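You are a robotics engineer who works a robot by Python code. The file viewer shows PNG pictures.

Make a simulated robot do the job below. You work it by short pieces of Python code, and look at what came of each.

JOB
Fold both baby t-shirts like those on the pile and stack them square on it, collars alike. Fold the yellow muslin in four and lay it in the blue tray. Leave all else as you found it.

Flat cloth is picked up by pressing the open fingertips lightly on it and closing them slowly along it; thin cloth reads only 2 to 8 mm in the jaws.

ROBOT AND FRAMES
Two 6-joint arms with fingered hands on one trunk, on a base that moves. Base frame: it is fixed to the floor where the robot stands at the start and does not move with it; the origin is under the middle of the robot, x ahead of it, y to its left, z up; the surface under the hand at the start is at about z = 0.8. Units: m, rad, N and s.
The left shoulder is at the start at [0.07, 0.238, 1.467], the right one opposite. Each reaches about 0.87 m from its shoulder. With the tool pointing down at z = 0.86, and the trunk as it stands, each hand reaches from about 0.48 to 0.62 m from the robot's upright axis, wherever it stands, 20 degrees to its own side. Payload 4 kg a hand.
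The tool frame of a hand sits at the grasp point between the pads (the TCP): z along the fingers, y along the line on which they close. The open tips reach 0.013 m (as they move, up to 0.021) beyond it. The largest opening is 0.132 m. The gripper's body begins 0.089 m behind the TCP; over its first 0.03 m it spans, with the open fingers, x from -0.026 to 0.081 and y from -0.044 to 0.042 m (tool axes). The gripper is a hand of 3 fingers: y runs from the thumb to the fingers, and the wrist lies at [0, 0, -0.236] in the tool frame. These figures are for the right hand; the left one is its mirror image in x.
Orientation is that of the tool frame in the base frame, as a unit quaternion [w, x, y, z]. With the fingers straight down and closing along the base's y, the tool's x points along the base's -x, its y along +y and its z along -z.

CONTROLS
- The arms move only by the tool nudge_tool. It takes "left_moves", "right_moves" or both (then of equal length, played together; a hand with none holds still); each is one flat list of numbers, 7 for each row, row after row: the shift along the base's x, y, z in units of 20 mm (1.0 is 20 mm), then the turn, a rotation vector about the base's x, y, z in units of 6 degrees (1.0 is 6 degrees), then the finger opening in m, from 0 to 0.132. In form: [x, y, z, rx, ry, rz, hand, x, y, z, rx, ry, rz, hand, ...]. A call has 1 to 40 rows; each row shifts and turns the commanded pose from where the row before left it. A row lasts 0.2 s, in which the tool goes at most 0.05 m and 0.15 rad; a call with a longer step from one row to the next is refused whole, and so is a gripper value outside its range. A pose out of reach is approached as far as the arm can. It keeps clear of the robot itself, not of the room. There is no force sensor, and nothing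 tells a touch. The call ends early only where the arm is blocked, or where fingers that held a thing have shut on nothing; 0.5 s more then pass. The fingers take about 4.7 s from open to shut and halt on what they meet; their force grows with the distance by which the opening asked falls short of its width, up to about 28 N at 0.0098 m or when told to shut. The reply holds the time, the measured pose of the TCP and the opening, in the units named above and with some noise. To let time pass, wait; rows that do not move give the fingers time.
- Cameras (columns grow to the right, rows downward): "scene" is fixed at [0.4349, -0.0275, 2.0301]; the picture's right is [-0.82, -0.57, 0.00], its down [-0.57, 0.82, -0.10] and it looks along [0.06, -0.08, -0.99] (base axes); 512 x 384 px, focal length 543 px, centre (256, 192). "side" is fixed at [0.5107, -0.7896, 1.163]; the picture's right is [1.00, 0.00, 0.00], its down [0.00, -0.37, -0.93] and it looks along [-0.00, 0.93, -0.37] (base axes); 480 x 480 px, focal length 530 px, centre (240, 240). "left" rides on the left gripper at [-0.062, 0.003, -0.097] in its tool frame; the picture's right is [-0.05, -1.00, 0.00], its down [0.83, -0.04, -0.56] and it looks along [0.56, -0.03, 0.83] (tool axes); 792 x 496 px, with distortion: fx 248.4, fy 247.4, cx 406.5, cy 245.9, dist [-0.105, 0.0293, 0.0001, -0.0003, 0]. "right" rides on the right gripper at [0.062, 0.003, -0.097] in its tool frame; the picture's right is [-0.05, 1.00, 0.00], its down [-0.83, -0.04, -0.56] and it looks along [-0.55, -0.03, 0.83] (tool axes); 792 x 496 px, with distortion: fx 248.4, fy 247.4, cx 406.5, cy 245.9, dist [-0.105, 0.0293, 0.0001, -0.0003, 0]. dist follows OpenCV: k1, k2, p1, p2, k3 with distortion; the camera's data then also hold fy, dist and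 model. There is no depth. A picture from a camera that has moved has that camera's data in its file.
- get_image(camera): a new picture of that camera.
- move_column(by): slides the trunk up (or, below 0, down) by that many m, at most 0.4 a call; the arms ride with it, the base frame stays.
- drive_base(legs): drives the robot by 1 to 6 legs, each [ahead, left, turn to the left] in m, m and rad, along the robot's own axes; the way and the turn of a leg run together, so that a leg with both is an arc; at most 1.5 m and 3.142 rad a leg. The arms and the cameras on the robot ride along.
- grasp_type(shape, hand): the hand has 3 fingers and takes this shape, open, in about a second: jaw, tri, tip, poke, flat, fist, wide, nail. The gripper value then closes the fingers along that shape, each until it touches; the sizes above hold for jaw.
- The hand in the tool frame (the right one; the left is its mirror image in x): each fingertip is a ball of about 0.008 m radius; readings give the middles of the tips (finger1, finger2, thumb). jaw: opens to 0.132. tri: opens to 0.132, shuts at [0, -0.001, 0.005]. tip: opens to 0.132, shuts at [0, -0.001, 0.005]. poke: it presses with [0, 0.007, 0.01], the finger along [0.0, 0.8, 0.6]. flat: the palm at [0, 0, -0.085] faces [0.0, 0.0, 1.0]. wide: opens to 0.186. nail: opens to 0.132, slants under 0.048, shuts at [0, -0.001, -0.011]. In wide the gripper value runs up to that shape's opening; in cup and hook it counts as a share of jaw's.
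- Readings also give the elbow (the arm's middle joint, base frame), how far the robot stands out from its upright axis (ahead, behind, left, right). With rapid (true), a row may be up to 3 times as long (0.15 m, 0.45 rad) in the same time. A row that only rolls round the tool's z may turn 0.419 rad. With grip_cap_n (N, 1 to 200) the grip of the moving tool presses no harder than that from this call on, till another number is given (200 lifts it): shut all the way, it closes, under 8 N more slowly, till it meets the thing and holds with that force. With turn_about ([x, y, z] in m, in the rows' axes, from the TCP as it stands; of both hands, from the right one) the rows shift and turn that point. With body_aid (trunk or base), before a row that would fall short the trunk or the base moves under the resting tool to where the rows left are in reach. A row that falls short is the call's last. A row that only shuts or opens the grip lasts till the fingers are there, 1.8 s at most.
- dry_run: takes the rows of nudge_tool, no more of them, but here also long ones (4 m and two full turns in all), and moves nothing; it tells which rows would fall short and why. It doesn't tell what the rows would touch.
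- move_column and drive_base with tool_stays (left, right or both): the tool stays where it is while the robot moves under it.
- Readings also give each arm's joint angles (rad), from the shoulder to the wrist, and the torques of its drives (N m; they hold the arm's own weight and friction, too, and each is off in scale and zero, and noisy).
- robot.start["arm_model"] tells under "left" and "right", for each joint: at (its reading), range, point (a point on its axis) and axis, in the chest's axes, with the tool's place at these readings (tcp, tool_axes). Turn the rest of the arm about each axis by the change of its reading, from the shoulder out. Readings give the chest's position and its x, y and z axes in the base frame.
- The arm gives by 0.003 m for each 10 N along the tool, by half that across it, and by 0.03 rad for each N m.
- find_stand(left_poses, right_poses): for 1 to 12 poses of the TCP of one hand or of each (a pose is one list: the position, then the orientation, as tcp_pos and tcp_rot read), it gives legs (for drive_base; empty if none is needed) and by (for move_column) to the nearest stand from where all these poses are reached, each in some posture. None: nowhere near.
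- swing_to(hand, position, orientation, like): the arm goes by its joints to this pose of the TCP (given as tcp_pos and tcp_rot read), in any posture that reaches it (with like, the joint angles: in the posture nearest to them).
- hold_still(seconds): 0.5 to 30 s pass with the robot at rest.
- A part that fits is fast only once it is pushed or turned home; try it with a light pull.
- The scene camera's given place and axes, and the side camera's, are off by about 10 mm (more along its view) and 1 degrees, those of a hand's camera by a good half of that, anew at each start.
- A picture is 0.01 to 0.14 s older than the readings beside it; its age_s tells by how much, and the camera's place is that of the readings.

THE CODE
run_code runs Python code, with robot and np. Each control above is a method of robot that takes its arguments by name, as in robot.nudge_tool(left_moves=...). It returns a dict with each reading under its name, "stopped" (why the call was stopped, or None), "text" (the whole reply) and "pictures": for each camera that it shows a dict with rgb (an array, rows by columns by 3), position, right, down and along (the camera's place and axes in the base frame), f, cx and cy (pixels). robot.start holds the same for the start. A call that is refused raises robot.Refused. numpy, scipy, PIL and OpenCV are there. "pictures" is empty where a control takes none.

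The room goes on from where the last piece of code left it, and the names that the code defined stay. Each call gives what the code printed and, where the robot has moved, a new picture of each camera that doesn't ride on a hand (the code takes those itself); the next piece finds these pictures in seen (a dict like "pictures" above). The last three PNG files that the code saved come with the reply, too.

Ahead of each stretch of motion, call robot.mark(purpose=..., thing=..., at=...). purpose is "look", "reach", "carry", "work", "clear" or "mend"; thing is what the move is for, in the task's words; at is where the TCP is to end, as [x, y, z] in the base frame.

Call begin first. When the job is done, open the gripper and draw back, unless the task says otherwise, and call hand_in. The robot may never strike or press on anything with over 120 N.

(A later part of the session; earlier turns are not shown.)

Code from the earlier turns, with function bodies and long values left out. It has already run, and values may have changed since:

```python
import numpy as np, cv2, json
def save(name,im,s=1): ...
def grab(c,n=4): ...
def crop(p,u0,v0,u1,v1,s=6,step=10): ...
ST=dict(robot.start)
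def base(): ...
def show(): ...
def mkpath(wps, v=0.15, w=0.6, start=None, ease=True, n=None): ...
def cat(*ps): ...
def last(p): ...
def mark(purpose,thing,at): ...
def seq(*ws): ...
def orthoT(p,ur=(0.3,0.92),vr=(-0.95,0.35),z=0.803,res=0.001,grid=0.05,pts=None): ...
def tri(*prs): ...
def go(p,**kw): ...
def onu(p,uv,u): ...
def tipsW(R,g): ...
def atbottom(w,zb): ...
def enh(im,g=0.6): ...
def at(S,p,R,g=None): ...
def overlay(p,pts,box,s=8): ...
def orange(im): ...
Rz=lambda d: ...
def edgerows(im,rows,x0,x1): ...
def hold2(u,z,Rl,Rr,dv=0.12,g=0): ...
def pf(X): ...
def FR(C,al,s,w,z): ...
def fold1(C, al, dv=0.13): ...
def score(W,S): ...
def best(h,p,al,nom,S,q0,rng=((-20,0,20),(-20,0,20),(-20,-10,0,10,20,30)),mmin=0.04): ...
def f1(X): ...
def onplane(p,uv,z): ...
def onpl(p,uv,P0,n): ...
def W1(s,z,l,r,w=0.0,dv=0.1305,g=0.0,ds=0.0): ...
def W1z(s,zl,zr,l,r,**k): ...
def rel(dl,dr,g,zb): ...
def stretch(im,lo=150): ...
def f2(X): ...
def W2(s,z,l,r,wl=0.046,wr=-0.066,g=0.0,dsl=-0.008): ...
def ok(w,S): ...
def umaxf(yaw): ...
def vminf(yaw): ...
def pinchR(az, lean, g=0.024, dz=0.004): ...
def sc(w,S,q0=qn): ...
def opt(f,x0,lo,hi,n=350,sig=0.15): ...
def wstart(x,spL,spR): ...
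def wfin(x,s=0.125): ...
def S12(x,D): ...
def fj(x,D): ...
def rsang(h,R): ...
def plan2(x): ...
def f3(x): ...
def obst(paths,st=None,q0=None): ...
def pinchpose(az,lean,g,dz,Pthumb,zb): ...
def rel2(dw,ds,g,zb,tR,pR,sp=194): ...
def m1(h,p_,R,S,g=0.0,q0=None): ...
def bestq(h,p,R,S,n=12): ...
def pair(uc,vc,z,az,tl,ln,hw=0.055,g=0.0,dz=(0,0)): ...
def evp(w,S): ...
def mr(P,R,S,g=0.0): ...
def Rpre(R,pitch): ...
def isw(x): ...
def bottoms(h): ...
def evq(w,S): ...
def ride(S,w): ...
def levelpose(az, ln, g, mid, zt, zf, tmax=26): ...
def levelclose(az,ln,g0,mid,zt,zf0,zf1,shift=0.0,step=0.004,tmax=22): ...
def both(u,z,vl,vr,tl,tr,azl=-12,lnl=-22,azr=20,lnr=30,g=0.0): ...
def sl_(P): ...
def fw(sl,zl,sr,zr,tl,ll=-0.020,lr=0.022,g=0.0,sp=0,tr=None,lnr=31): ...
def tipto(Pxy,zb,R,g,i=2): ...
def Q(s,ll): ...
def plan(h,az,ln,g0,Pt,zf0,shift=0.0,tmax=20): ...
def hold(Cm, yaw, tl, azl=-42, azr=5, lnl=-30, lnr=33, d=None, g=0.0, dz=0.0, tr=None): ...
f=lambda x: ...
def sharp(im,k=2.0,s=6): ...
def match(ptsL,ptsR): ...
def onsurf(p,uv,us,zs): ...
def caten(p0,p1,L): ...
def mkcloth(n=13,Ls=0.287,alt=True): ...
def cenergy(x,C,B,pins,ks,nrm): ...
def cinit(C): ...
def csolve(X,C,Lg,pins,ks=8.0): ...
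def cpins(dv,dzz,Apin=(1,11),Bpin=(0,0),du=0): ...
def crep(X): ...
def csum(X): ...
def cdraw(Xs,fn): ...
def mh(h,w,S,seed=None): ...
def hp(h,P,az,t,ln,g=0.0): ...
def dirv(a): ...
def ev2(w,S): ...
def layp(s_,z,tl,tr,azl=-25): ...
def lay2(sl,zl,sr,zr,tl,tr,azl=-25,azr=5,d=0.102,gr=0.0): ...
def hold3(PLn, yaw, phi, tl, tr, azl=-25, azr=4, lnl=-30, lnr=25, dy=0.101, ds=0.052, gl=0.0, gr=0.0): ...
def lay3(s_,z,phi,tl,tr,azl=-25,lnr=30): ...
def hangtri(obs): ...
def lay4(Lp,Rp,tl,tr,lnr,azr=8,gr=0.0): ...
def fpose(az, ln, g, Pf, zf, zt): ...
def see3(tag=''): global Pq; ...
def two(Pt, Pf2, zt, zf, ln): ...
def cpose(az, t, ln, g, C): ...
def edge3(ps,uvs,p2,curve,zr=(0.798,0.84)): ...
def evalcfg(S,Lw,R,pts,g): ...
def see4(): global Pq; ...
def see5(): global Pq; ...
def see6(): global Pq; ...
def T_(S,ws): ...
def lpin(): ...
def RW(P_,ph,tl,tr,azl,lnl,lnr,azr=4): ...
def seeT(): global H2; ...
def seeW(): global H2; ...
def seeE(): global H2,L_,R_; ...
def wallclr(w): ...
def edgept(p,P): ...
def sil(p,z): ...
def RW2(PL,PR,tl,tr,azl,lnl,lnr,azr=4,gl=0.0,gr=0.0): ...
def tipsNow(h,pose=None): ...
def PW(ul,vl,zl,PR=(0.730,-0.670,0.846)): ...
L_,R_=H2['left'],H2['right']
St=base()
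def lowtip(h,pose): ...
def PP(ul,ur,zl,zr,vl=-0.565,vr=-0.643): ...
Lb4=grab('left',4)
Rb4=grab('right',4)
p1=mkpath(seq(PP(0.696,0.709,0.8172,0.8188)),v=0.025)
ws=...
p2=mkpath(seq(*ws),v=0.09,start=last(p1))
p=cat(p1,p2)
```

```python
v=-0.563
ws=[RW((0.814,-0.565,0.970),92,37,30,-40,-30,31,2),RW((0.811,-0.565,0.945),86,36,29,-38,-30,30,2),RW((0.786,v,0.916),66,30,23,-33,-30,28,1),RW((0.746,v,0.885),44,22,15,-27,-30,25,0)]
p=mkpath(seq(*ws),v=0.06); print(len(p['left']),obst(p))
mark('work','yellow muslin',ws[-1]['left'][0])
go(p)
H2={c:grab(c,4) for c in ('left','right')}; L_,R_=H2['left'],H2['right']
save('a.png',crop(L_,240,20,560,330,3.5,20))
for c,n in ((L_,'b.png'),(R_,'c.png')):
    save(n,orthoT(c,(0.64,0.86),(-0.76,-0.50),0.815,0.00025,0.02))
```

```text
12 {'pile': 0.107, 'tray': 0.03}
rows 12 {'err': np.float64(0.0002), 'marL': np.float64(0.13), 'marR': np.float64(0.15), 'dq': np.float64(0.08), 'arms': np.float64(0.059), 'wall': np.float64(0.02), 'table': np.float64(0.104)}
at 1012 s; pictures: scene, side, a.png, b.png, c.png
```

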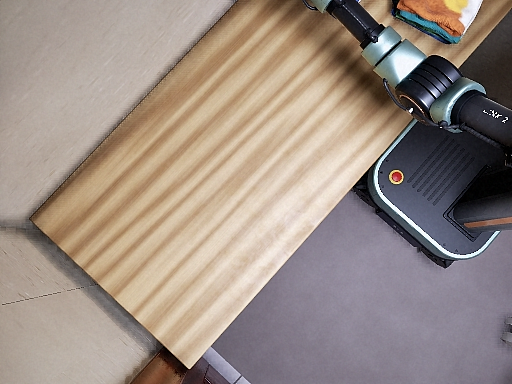

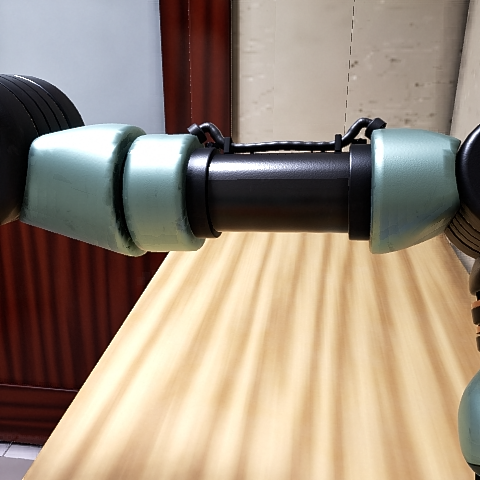

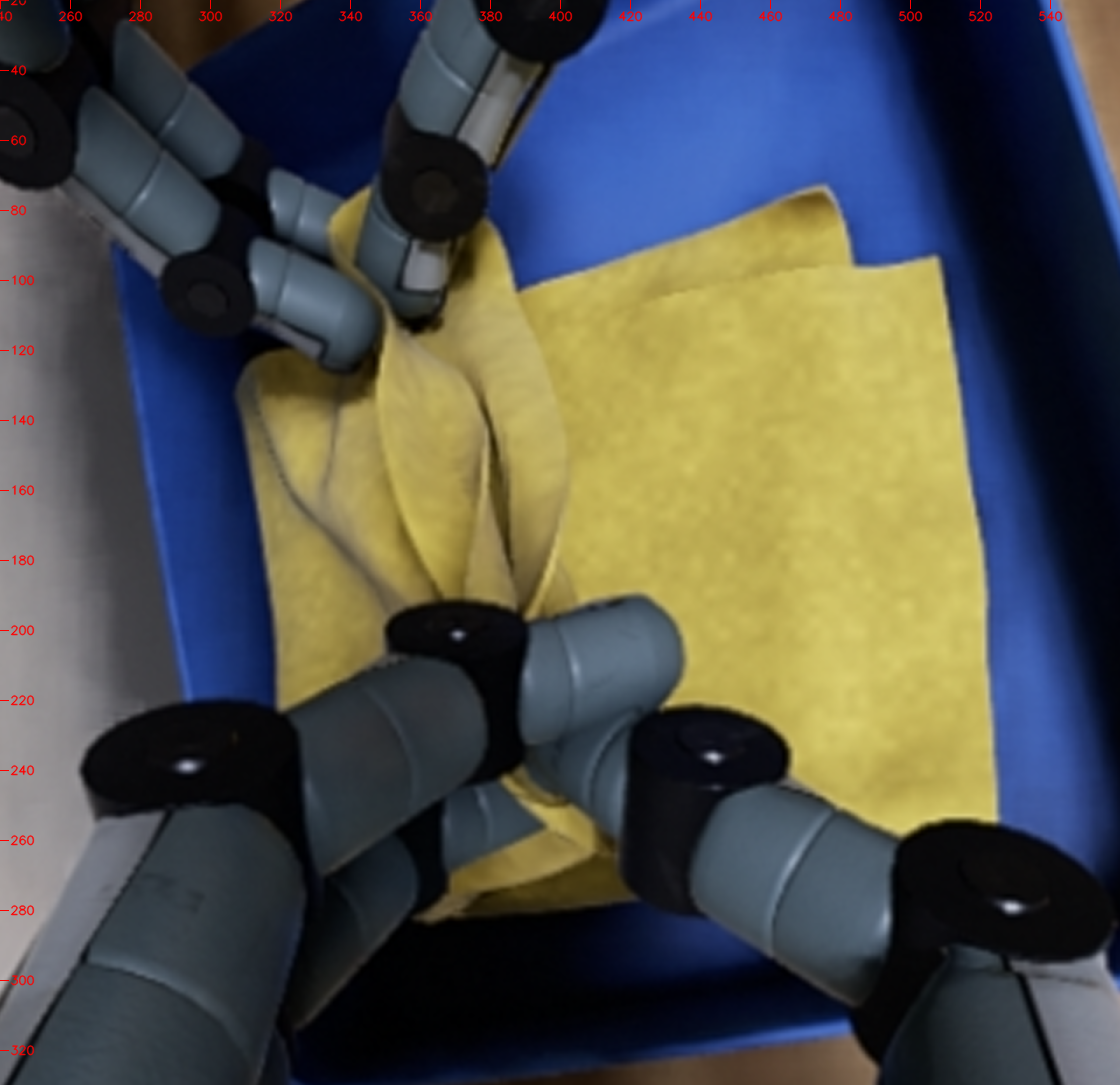

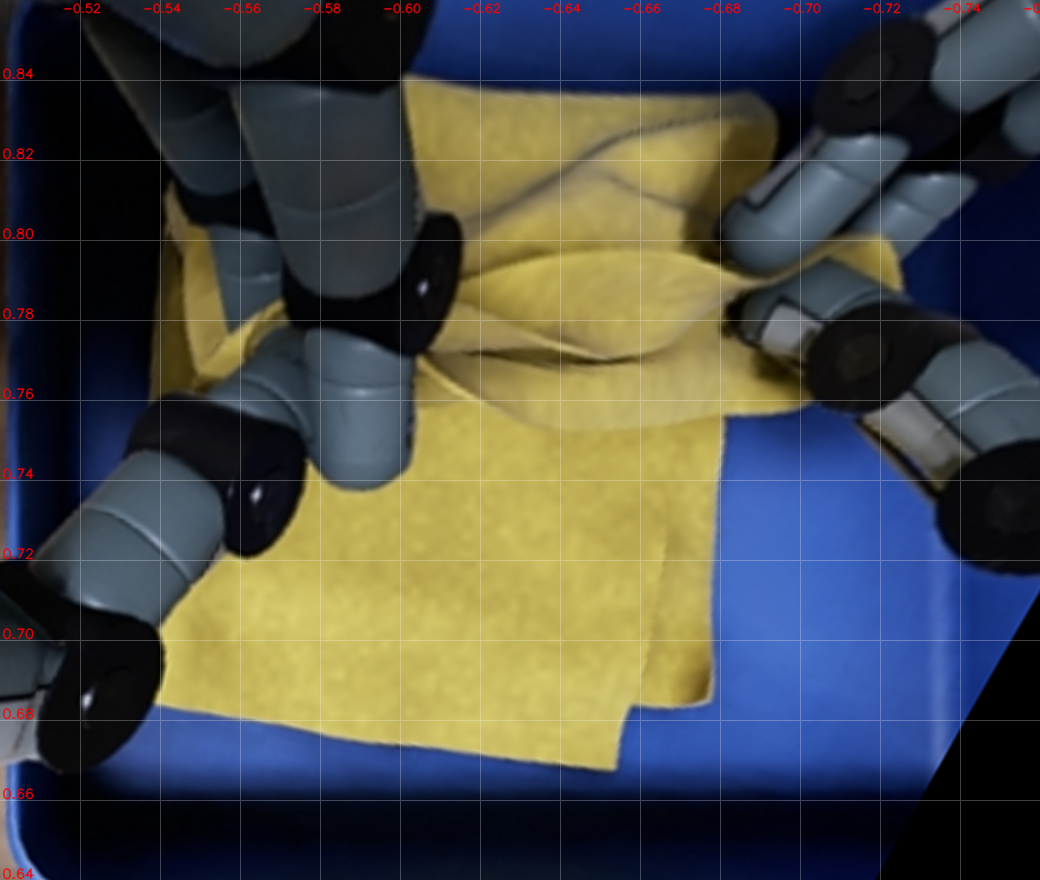

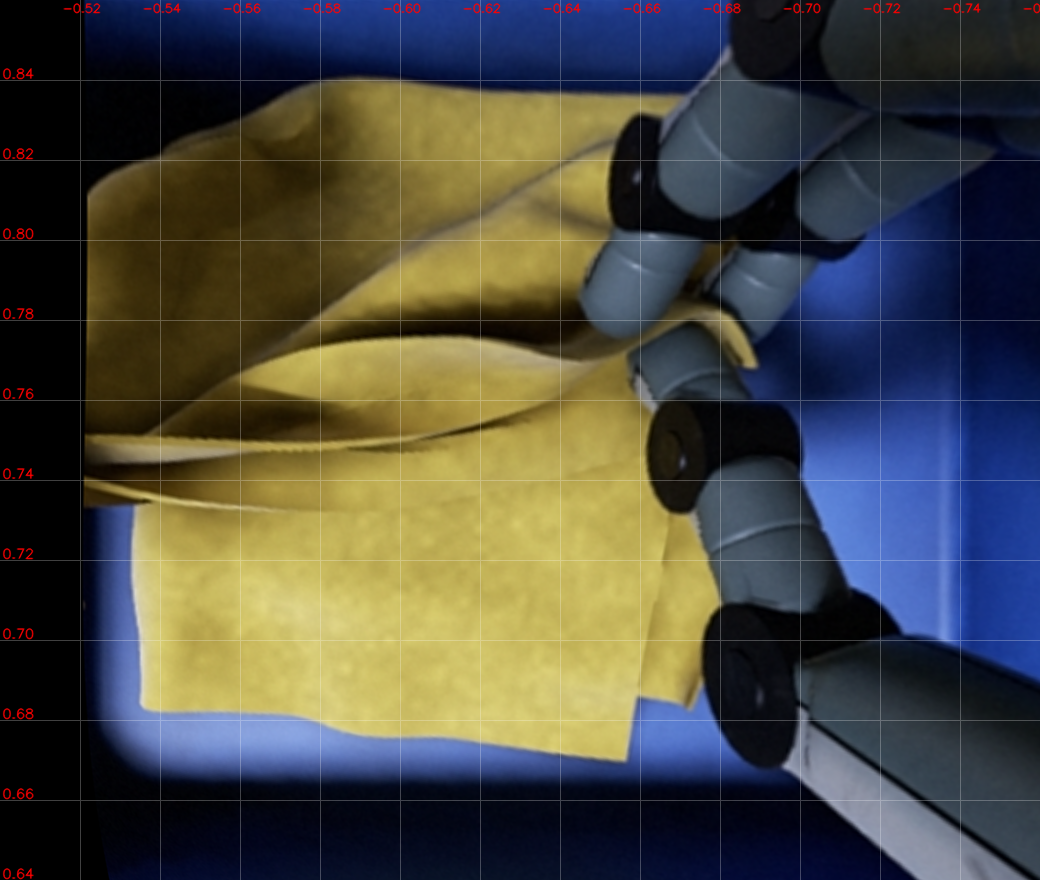

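```python
ws=[RW2((0.714,-0.559,0.866),(0.742,-0.664,0.850),16,12,-28,-32,23,-1),
    RW2((0.691,-0.557,0.842),(0.717,-0.663,0.835),12,10,-30,-33,23,-2)]
p=mkpath(seq(*ws),v=0.05); print(len(p['left']),obst(p))
mark('work','yellow muslin',ws[-1]['left'][0])
go(p)
H2={c:grab(c,4) for c in ('left','right')}; L_,R_=H2['left'],H2['right']
save('a.png',crop(L_,170,0,490,310,3.5,20)); save('b.png',crop(R_,240,0,600,310,3.5,20))
save('c.png',np.hstack([orthoT(c,(0.64,0.86),(-0.74,-0.50),0.813,0.00035,0.02) for c in (L_,R_)]))
```

```text
9 {'pile': 0.061, 'tray': 0.013}
rows 9 {'err': np.float64(0.0002), 'marL': np.float64(0.13), 'marR': np.float64(0.07), 'dq': np.float64(0.04), 'arms': np.float64(0.053), 'wall': np.float64(0.02), 'table': np.float64(0.083)}
at 1014 s; pictures: scene, side, a.png, b.png, c.png
```

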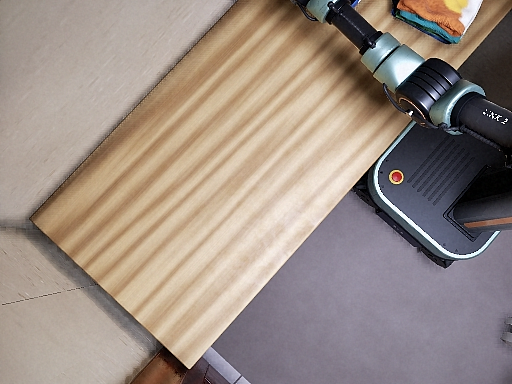

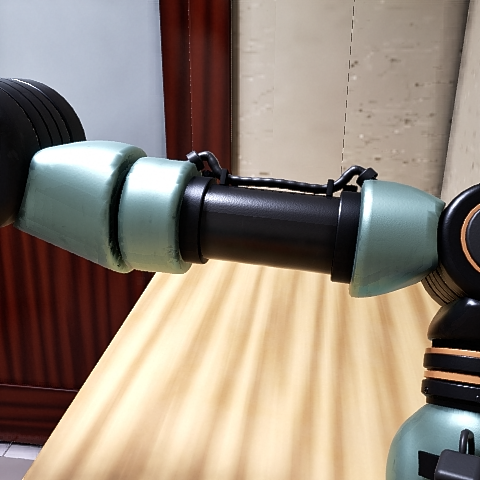

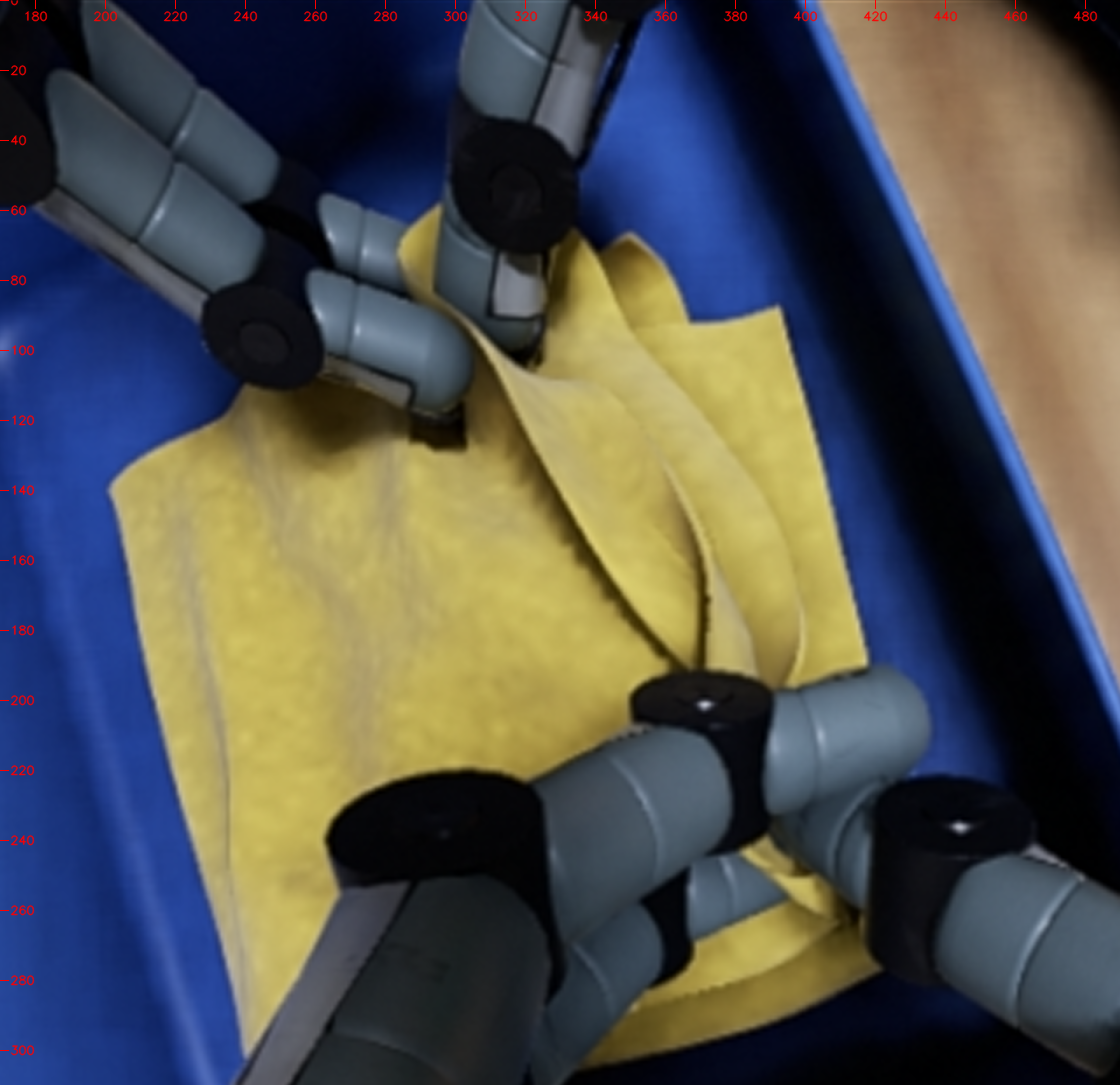

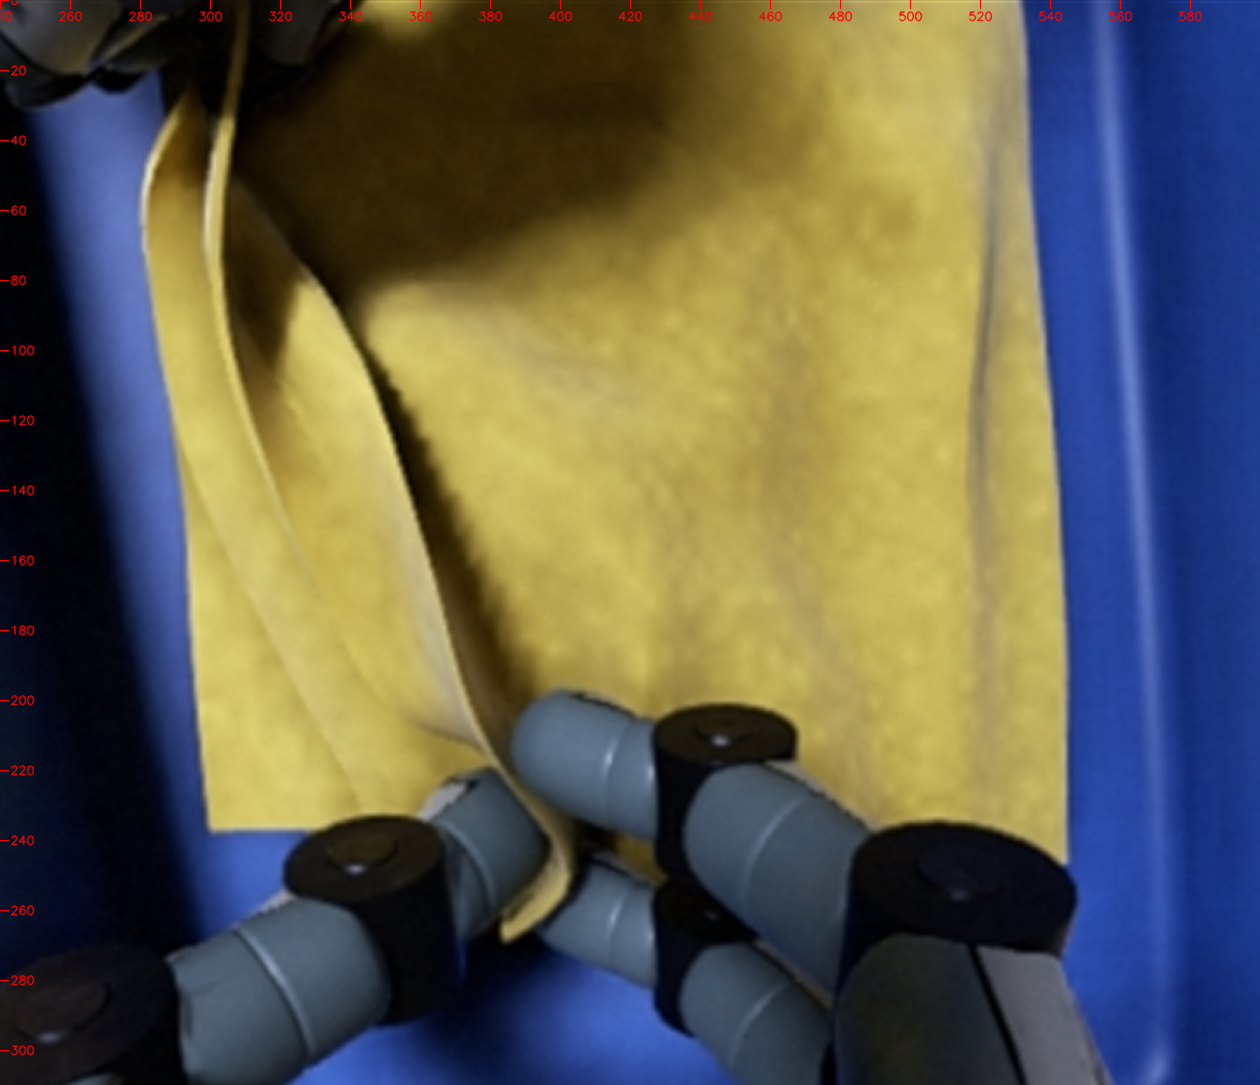

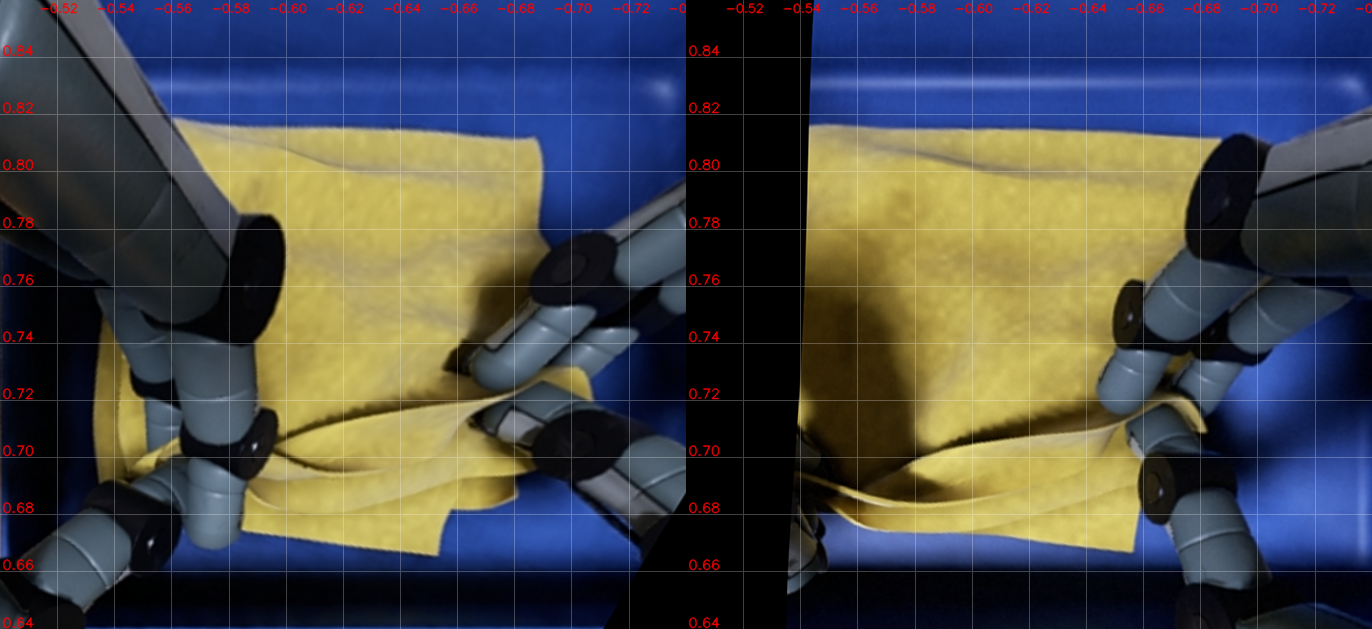

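```python
St=base(); qc={h:np.array(ST[h+'_joint angles']) for h in('left','right')}
rel=[RW2((0.691,-0.556,0.833),(0.716,-0.662,0.824),12,10,-30,-33,23,-2),
     RW2((0.696,-0.556,0.834),(0.706,-0.662,0.8245),12,10,-30,-33,23,-2,0.018,0.018),
     RW2((0.698,-0.556,0.840),(0.701,-0.662,0.8255),12,10,-30,-33,23,-2,0.022,0.028),
     RW2((0.706,-0.548,0.885),(0.706,-0.672,0.870),16,12,-30,-32,23,-1,0.026,0.030)]
for w in rel:
    print(ev2(w,St),obst({'left':[w['left']]})['tray'],obst({'right':[w['right']]}),np.round(w['right'][0]+tipsW(w['right'][1],w['right'][2])-[0,0,0.008],4).tolist())
```

```text
(0.15, 0.07, 0.0, 0.053, 0.02, 0.072) 0.009 {'pile': 0.056, 'tray': 0.023} [[0.7236, -0.6509, 0.82], [0.7229, -0.673, 0.8106], [0.7064, -0.6606, 0.8135]]
(0.16, 0.05, 0.0, 0.049, 0.02, 0.073) 0.009 {'pile': 0.047, 'tray': 0.007} [[0.7225, -0.6518, 0.8219], [0.7217, -0.6739, 0.8126], [0.6875, -0.6597, 0.8126]]
(0.16, 0.04, 0.0, 0.049, 0.02, 0.074) 0.01 {'pile': 0.043, 'tray': -0.001} [[0.7224, -0.6523, 0.8237], [0.7216, -0.6744, 0.8144], [0.6776, -0.6592, 0.8128]]
(0.15, 0.04, 0.0001, 0.068, 0.02, 0.118) 0.034 {'pile': 0.052, 'tray': 0.025} [[0.7281, -0.6624, 0.8691], [0.7277, -0.6844, 0.8597], [0.6818, -0.6692, 0.8563]]
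at 1014 s; pictures: none, as the robot has not moved
```

```python
rel=[RW2((0.691,-0.556,0.833),(0.716,-0.662,0.824),12,10,-30,-33,23,-2),
     RW2((0.697,-0.556,0.834),(0.7065,-0.662,0.8248),12,10,-30,-33,23,-2,0.021,0.021)]
p1=mkpath(seq(rel[0]),v=0.04)
p2=mkpath(seq(rel[1]),v=0.04,start=last(p1),n=6,ease=False)
p2b=mkpath(seq(rel[1]),start=last(p2),n=3,ease=False)
upw=[RW2((0.700,-0.554,0.856),(0.708,-0.664,0.848),13,10,-30,-33,23,-2,0.024,0.024),
     RW2((0.712,-0.535,0.915),(0.716,-0.690,0.905),18,14,-30,-31,23,0,0.03,0.03)]
p3=mkpath(seq(*upw),v=0.07,start=last(p2b))
p=cat(cat(p1,p2),p2b); print(len(p['left']),obst(p),obst(p3))
mark('clear','yellow muslin',rel[1]['left'][0])
go(p); show()
H2={c:grab(c,4) for c in ('left','right')}; L_,R_=H2['left'],H2['right']
save('a.png',crop(L_,170,0,490,310,3.5,20)); save('b.png',crop(R_,240,0,600,310,3.5,20))
```

```text
12 {'pile': 0.048, 'tray': 0.007} {'pile': 0.051, 'tray': 0.009}
rows 12 {'err': np.float64(0.0002), 'marL': np.float64(0.14), 'marR': np.float64(0.05), 'dq': np.float64(0.02), 'arms': np.float64(0.049), 'wall': np.float64(0.02), 'table': np.float64(0.072)}
t 1016.6 chest [ 0.106 -0.592  1.319] yaw -0.0 travel [-0.765, 0.175] out [0.65, 0.27, 0.3, 0.3]
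left [ 0.6916 -0.558   0.8389] err [-0.4  0.1  0.5] rot err 0.007 w 0.0206 tips [[-0.0118, 0.0177, 0.0056], [0.0118, 0.0187, 0.0045], [-0.0002, -0.0197, 0.0038]] 
   q [0.695, -0.122, 0.0, 0.778, 0.515, -1.524, -0.421] tau [14.39, -2.45, -0.16, 4.55, 0.63, -0.05, 0.04]
right [ 0.7042 -0.6624  0.8274] err [-0.7  0.6  0. ] rot err 0.008 w 0.0216 tips [[0.0121, 0.0191, 0.0051], [-0.0121, 0.0178, 0.0052], [-0.0002, -0.0207, 0.0034]] 
   q [0.466, -0.168, 0.0, 1.169, 0.23, -1.417, 0.113] tau [14.22, -3.0, -0.53, 6.19, 0.39, 0.2, 0.06]
at 1017 s; pictures: scene, side, a.png, b.png
```

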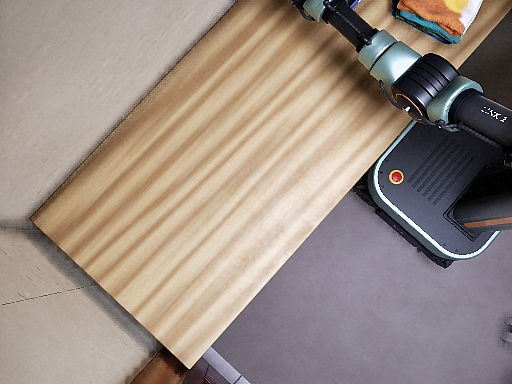

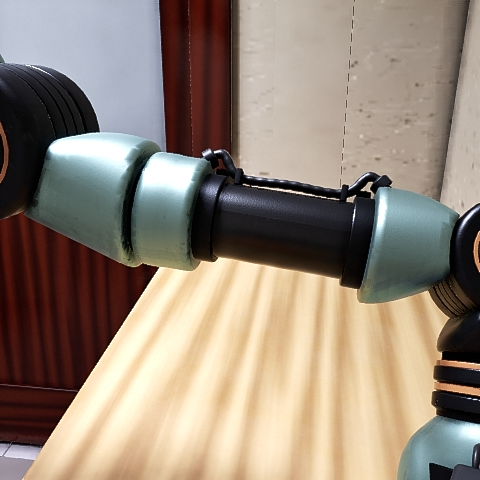

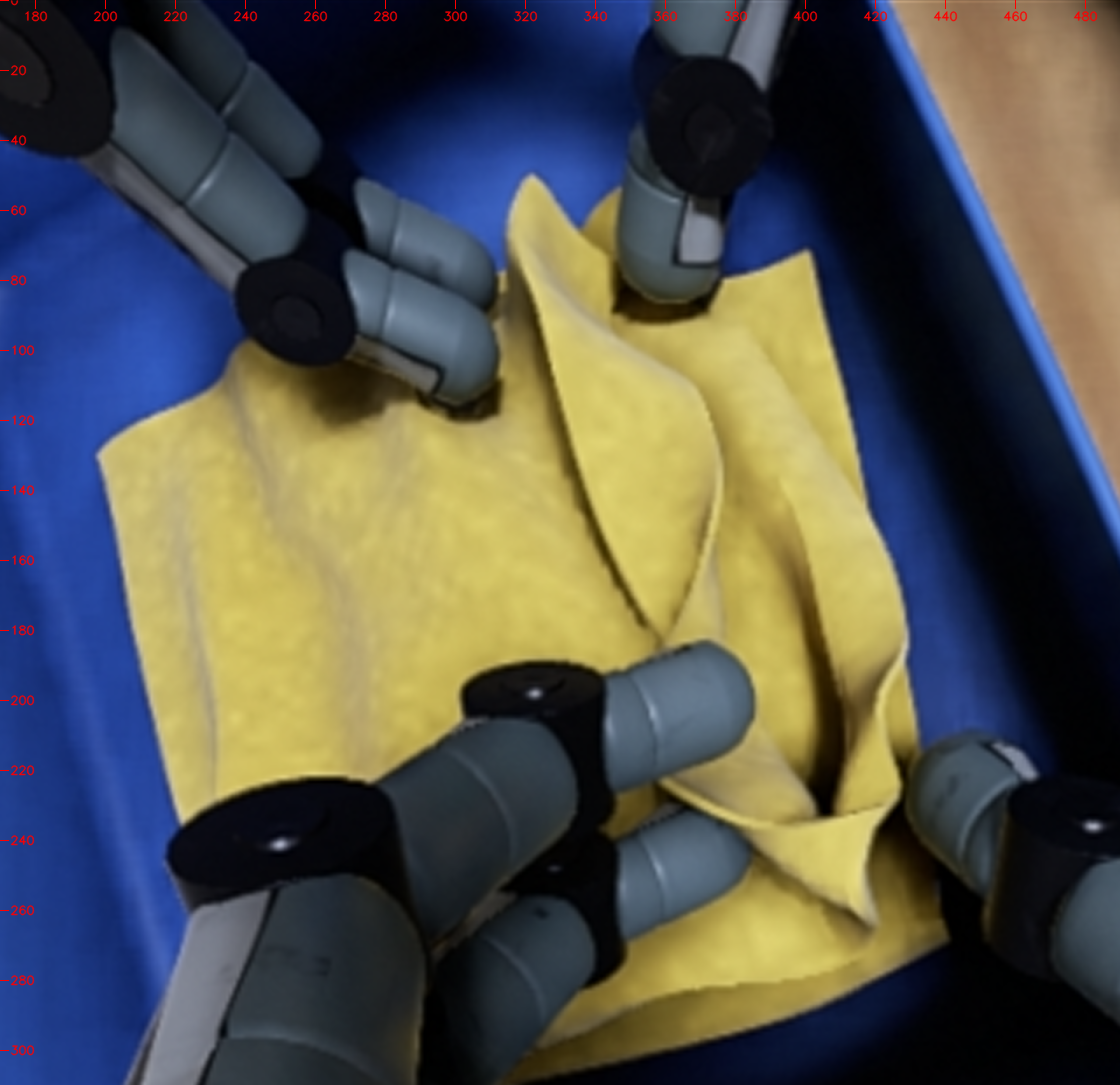

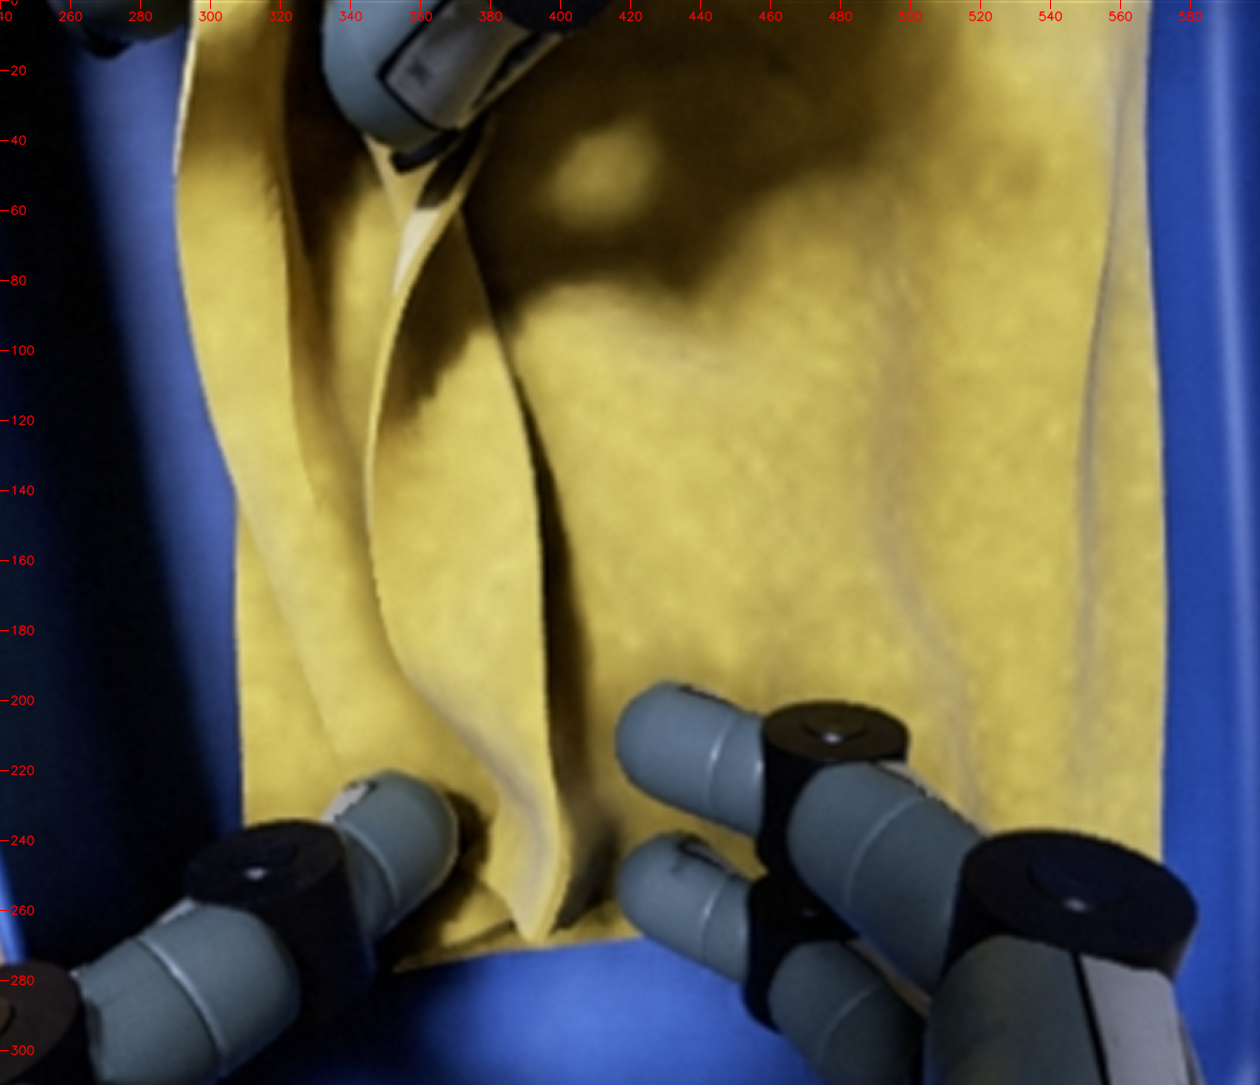

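```python
upw=[RW2((0.696,-0.553,0.858),(0.707,-0.666,0.850),13,10,-30,-33,23,-2,0.022,0.022),
     RW2((0.706,-0.530,0.905),(0.712,-0.700,0.895),17,13,-30,-31,23,0,0.03,0.03)]
p=mkpath(seq(*upw),v=0.06); print(len(p['left']),obst(p))
mark('clear','yellow muslin',upw[-1]['left'][0])
go(p)
H2={c:grab(c,6) for c in ('left','right')}; L_,R_=H2['left'],H2['right']
save('a.png',crop(L_,220,60,500,330,4,20)); save('b.png',crop(R_,280,20,560,290,4,20))
save('c.png',np.hstack([orthoT(c,(0.64,0.86),(-0.74,-0.50),0.814,0.00035,0.02) for c in (L_,R_)]))
```

```text
8 {'pile': 0.05, 'tray': 0.009}
rows 8 {'err': np.float64(0.0002), 'marL': np.float64(0.14), 'marR': np.float64(0.05), 'dq': np.float64(0.07), 'arms': np.float64(0.05), 'wall': np.float64(0.02), 'table': np.float64(0.079)}
at 1019 s; pictures: scene, side, a.png, b.png, c.png
```

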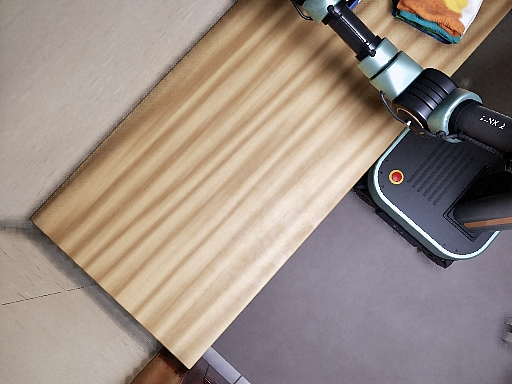

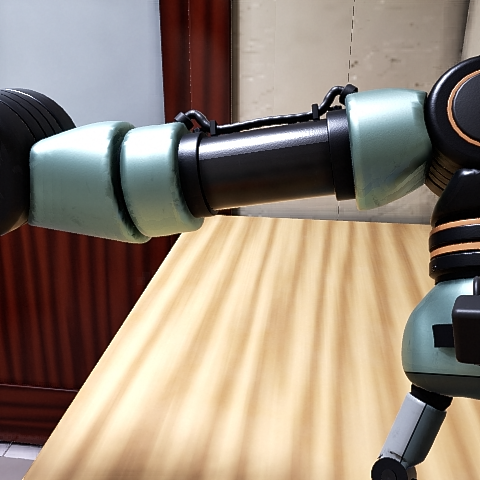

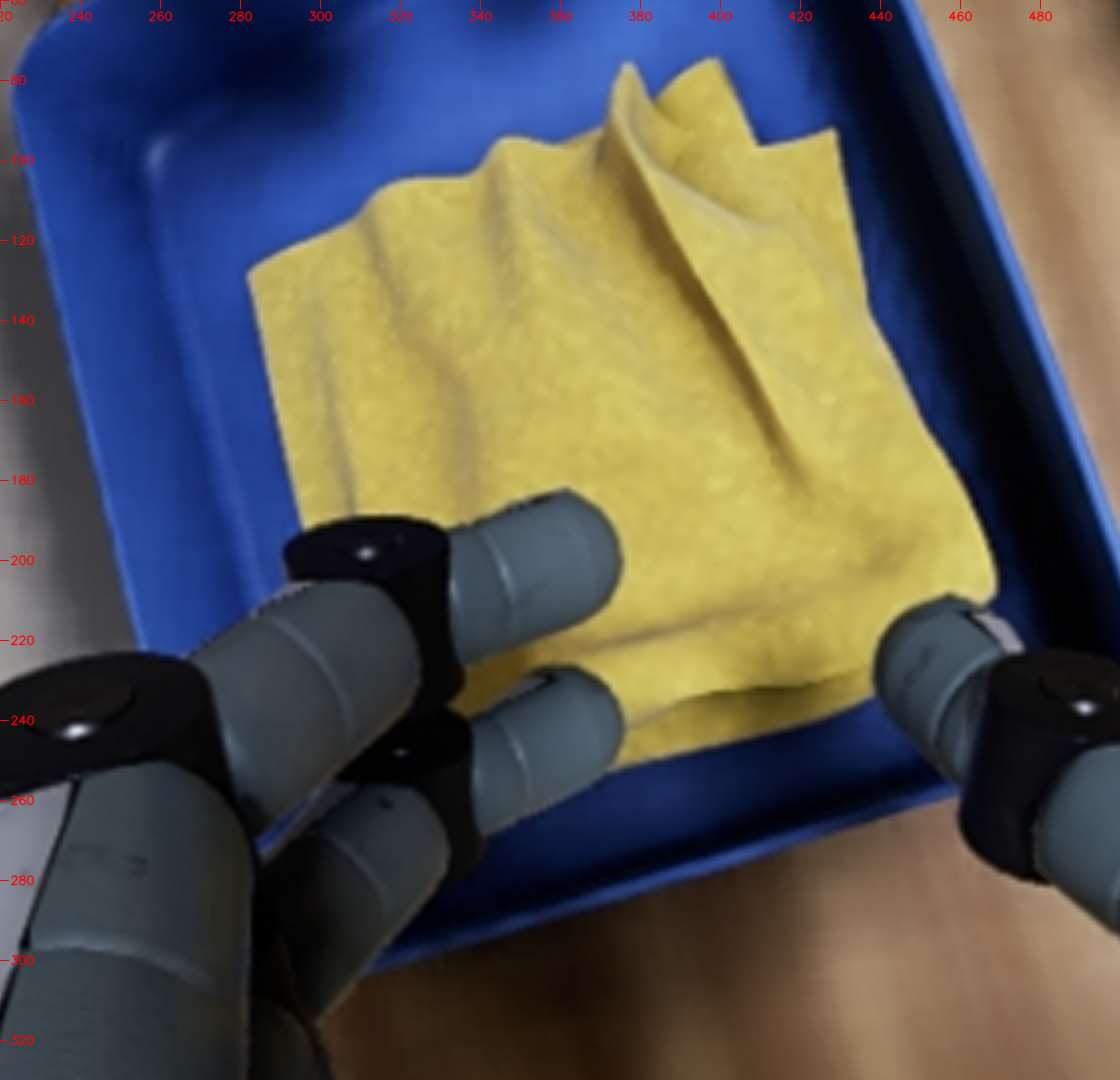

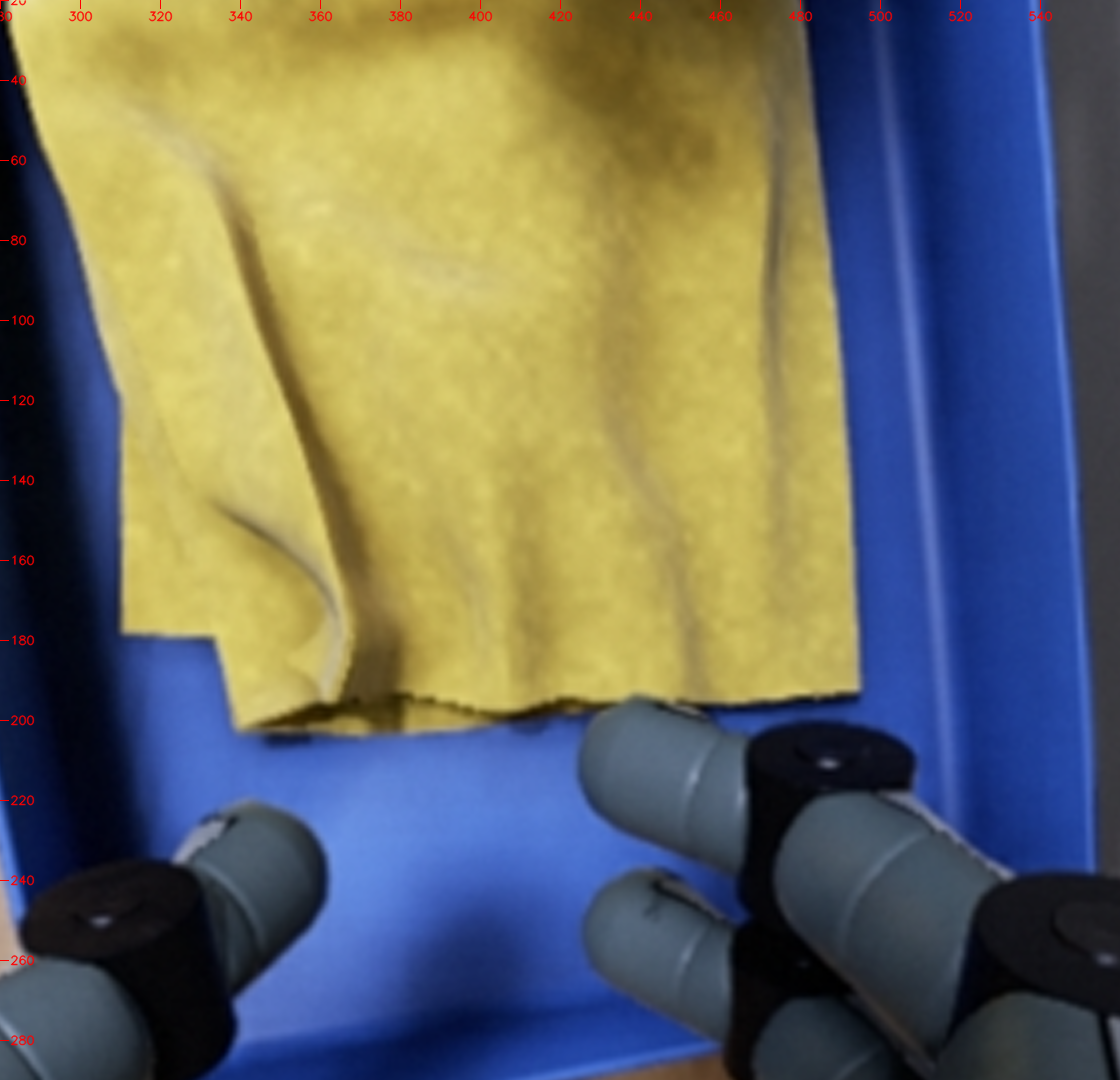

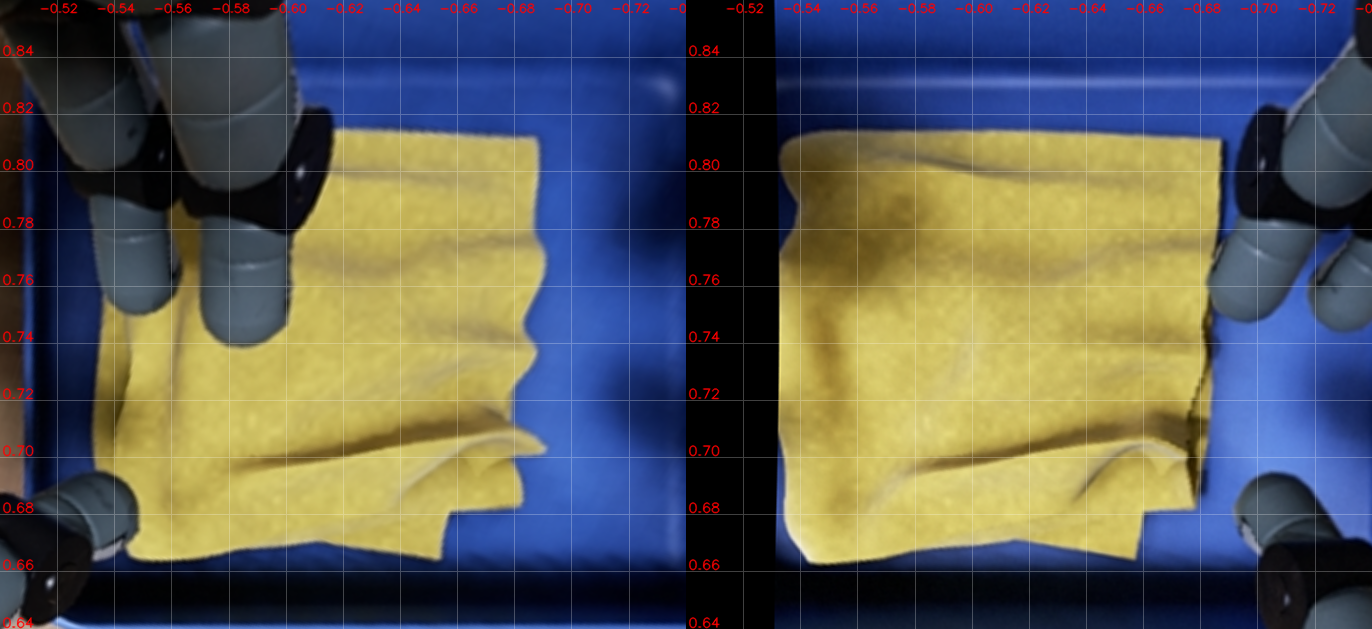

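```python
L_=grab('left',10); R_=grab('right',10)
save('a.png',crop(L_,350,60,450,190,9,10)); save('b.png',crop(R_,295,100,395,215,10,10))
print('ridge end',tri((L_,(377,76)),(R_,(362,195))))
print('A bottom',tri((L_,(399,74.5)),(R_,(338.5,201))))
print('B bottom',tri((L_,(429,92.5)),(R_,(310,178))))
print('fold right',tri((L_,(282,128)),(R_,(495,193))))
print('wave1',tri((L_,(346,94.5)),(R_,(405,196))))
```

```text
ridge end (array([ 0.7002, -0.6756,  0.8321]), array([0.0001, 0.0001]))
A bottom (array([ 0.6827, -0.677 ,  0.8204]), array([0.0003, 0.0003]))
B bottom (array([ 0.6635, -0.6562,  0.8095]), array([0.0002, 0.0002]))
fold right (array([ 0.8112, -0.6873,  0.8143]), array([0., 0.]))
wave1 (array([ 0.7327, -0.6802,  0.823 ]), array([0.0008, 0.0008]))
at 1019 s; pictures: a.png, b.png
```

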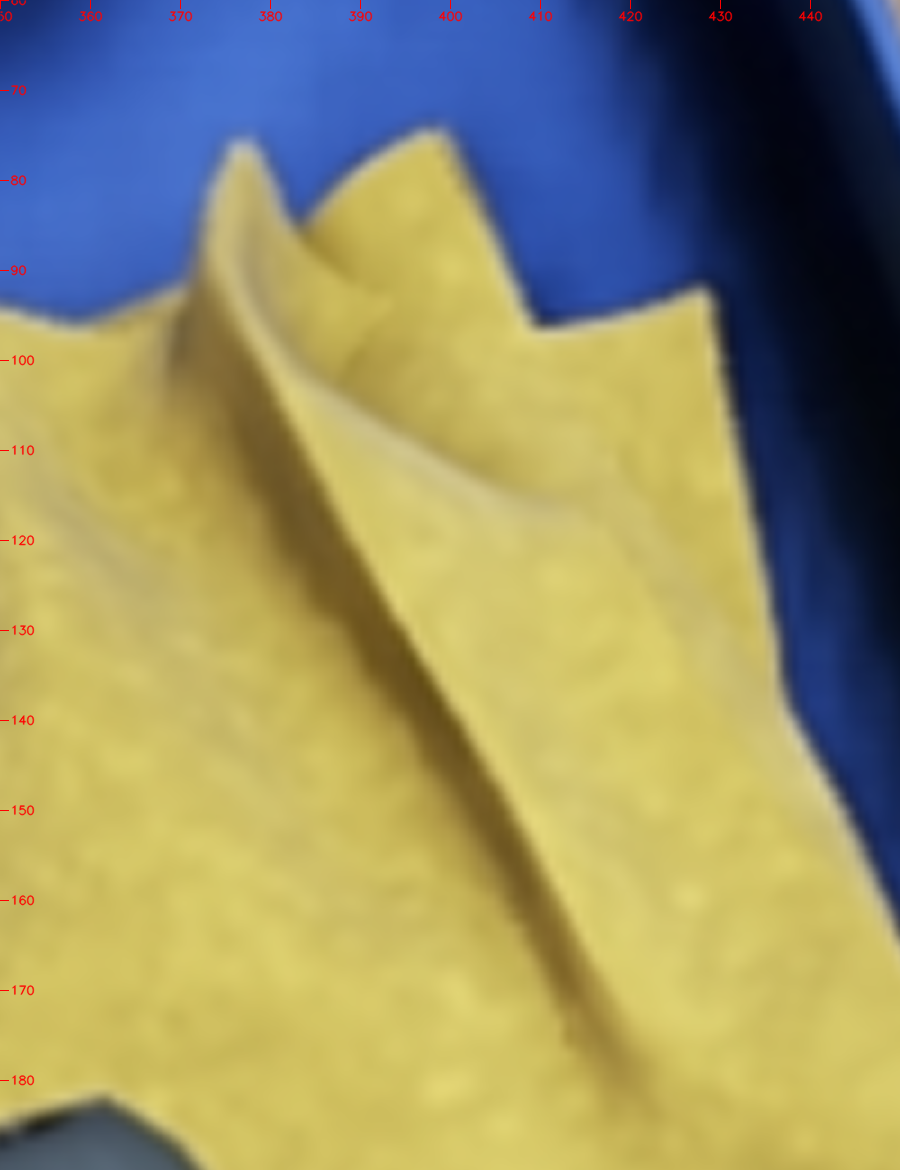

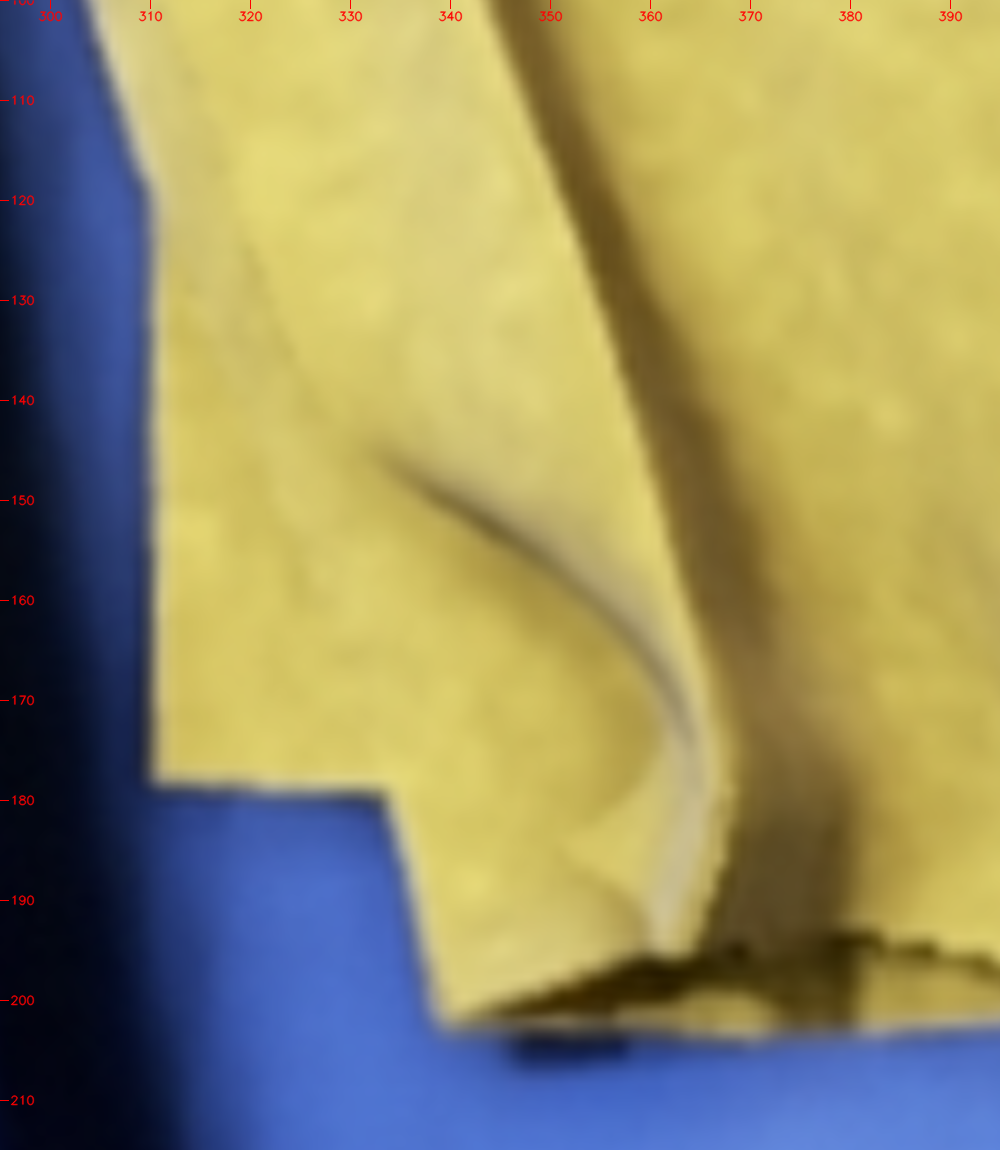

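```python
save('a.png',crop(R_,250,0,520,130,4,10)); save('b.png',crop(L_,330,170,490,280,7,10))
zs=(0.812,0.818,0.824,0.830)
o=[]
for z in zs:
    a=orthoT(L_,(0.645,0.74),(-0.62,-0.52),z,0.0003,10.0).astype(float); b=orthoT(R_,(0.645,0.74),(-0.62,-0.52),z,0.0003,10.0).astype(float)
    m=lambda im:((im[...,0]>im[...,2]+25)&(im[...,1]>im[...,2]+20))
    im=np.zeros(a.shape,np.uint8); im[...,0]=m(a)*255; im[...,1]=m(b)*255; o.append(im)
save('c.png',np.hstack(o),1.0)
```

```text
at 1019 s; pictures: a.png, b.png, c.png
```

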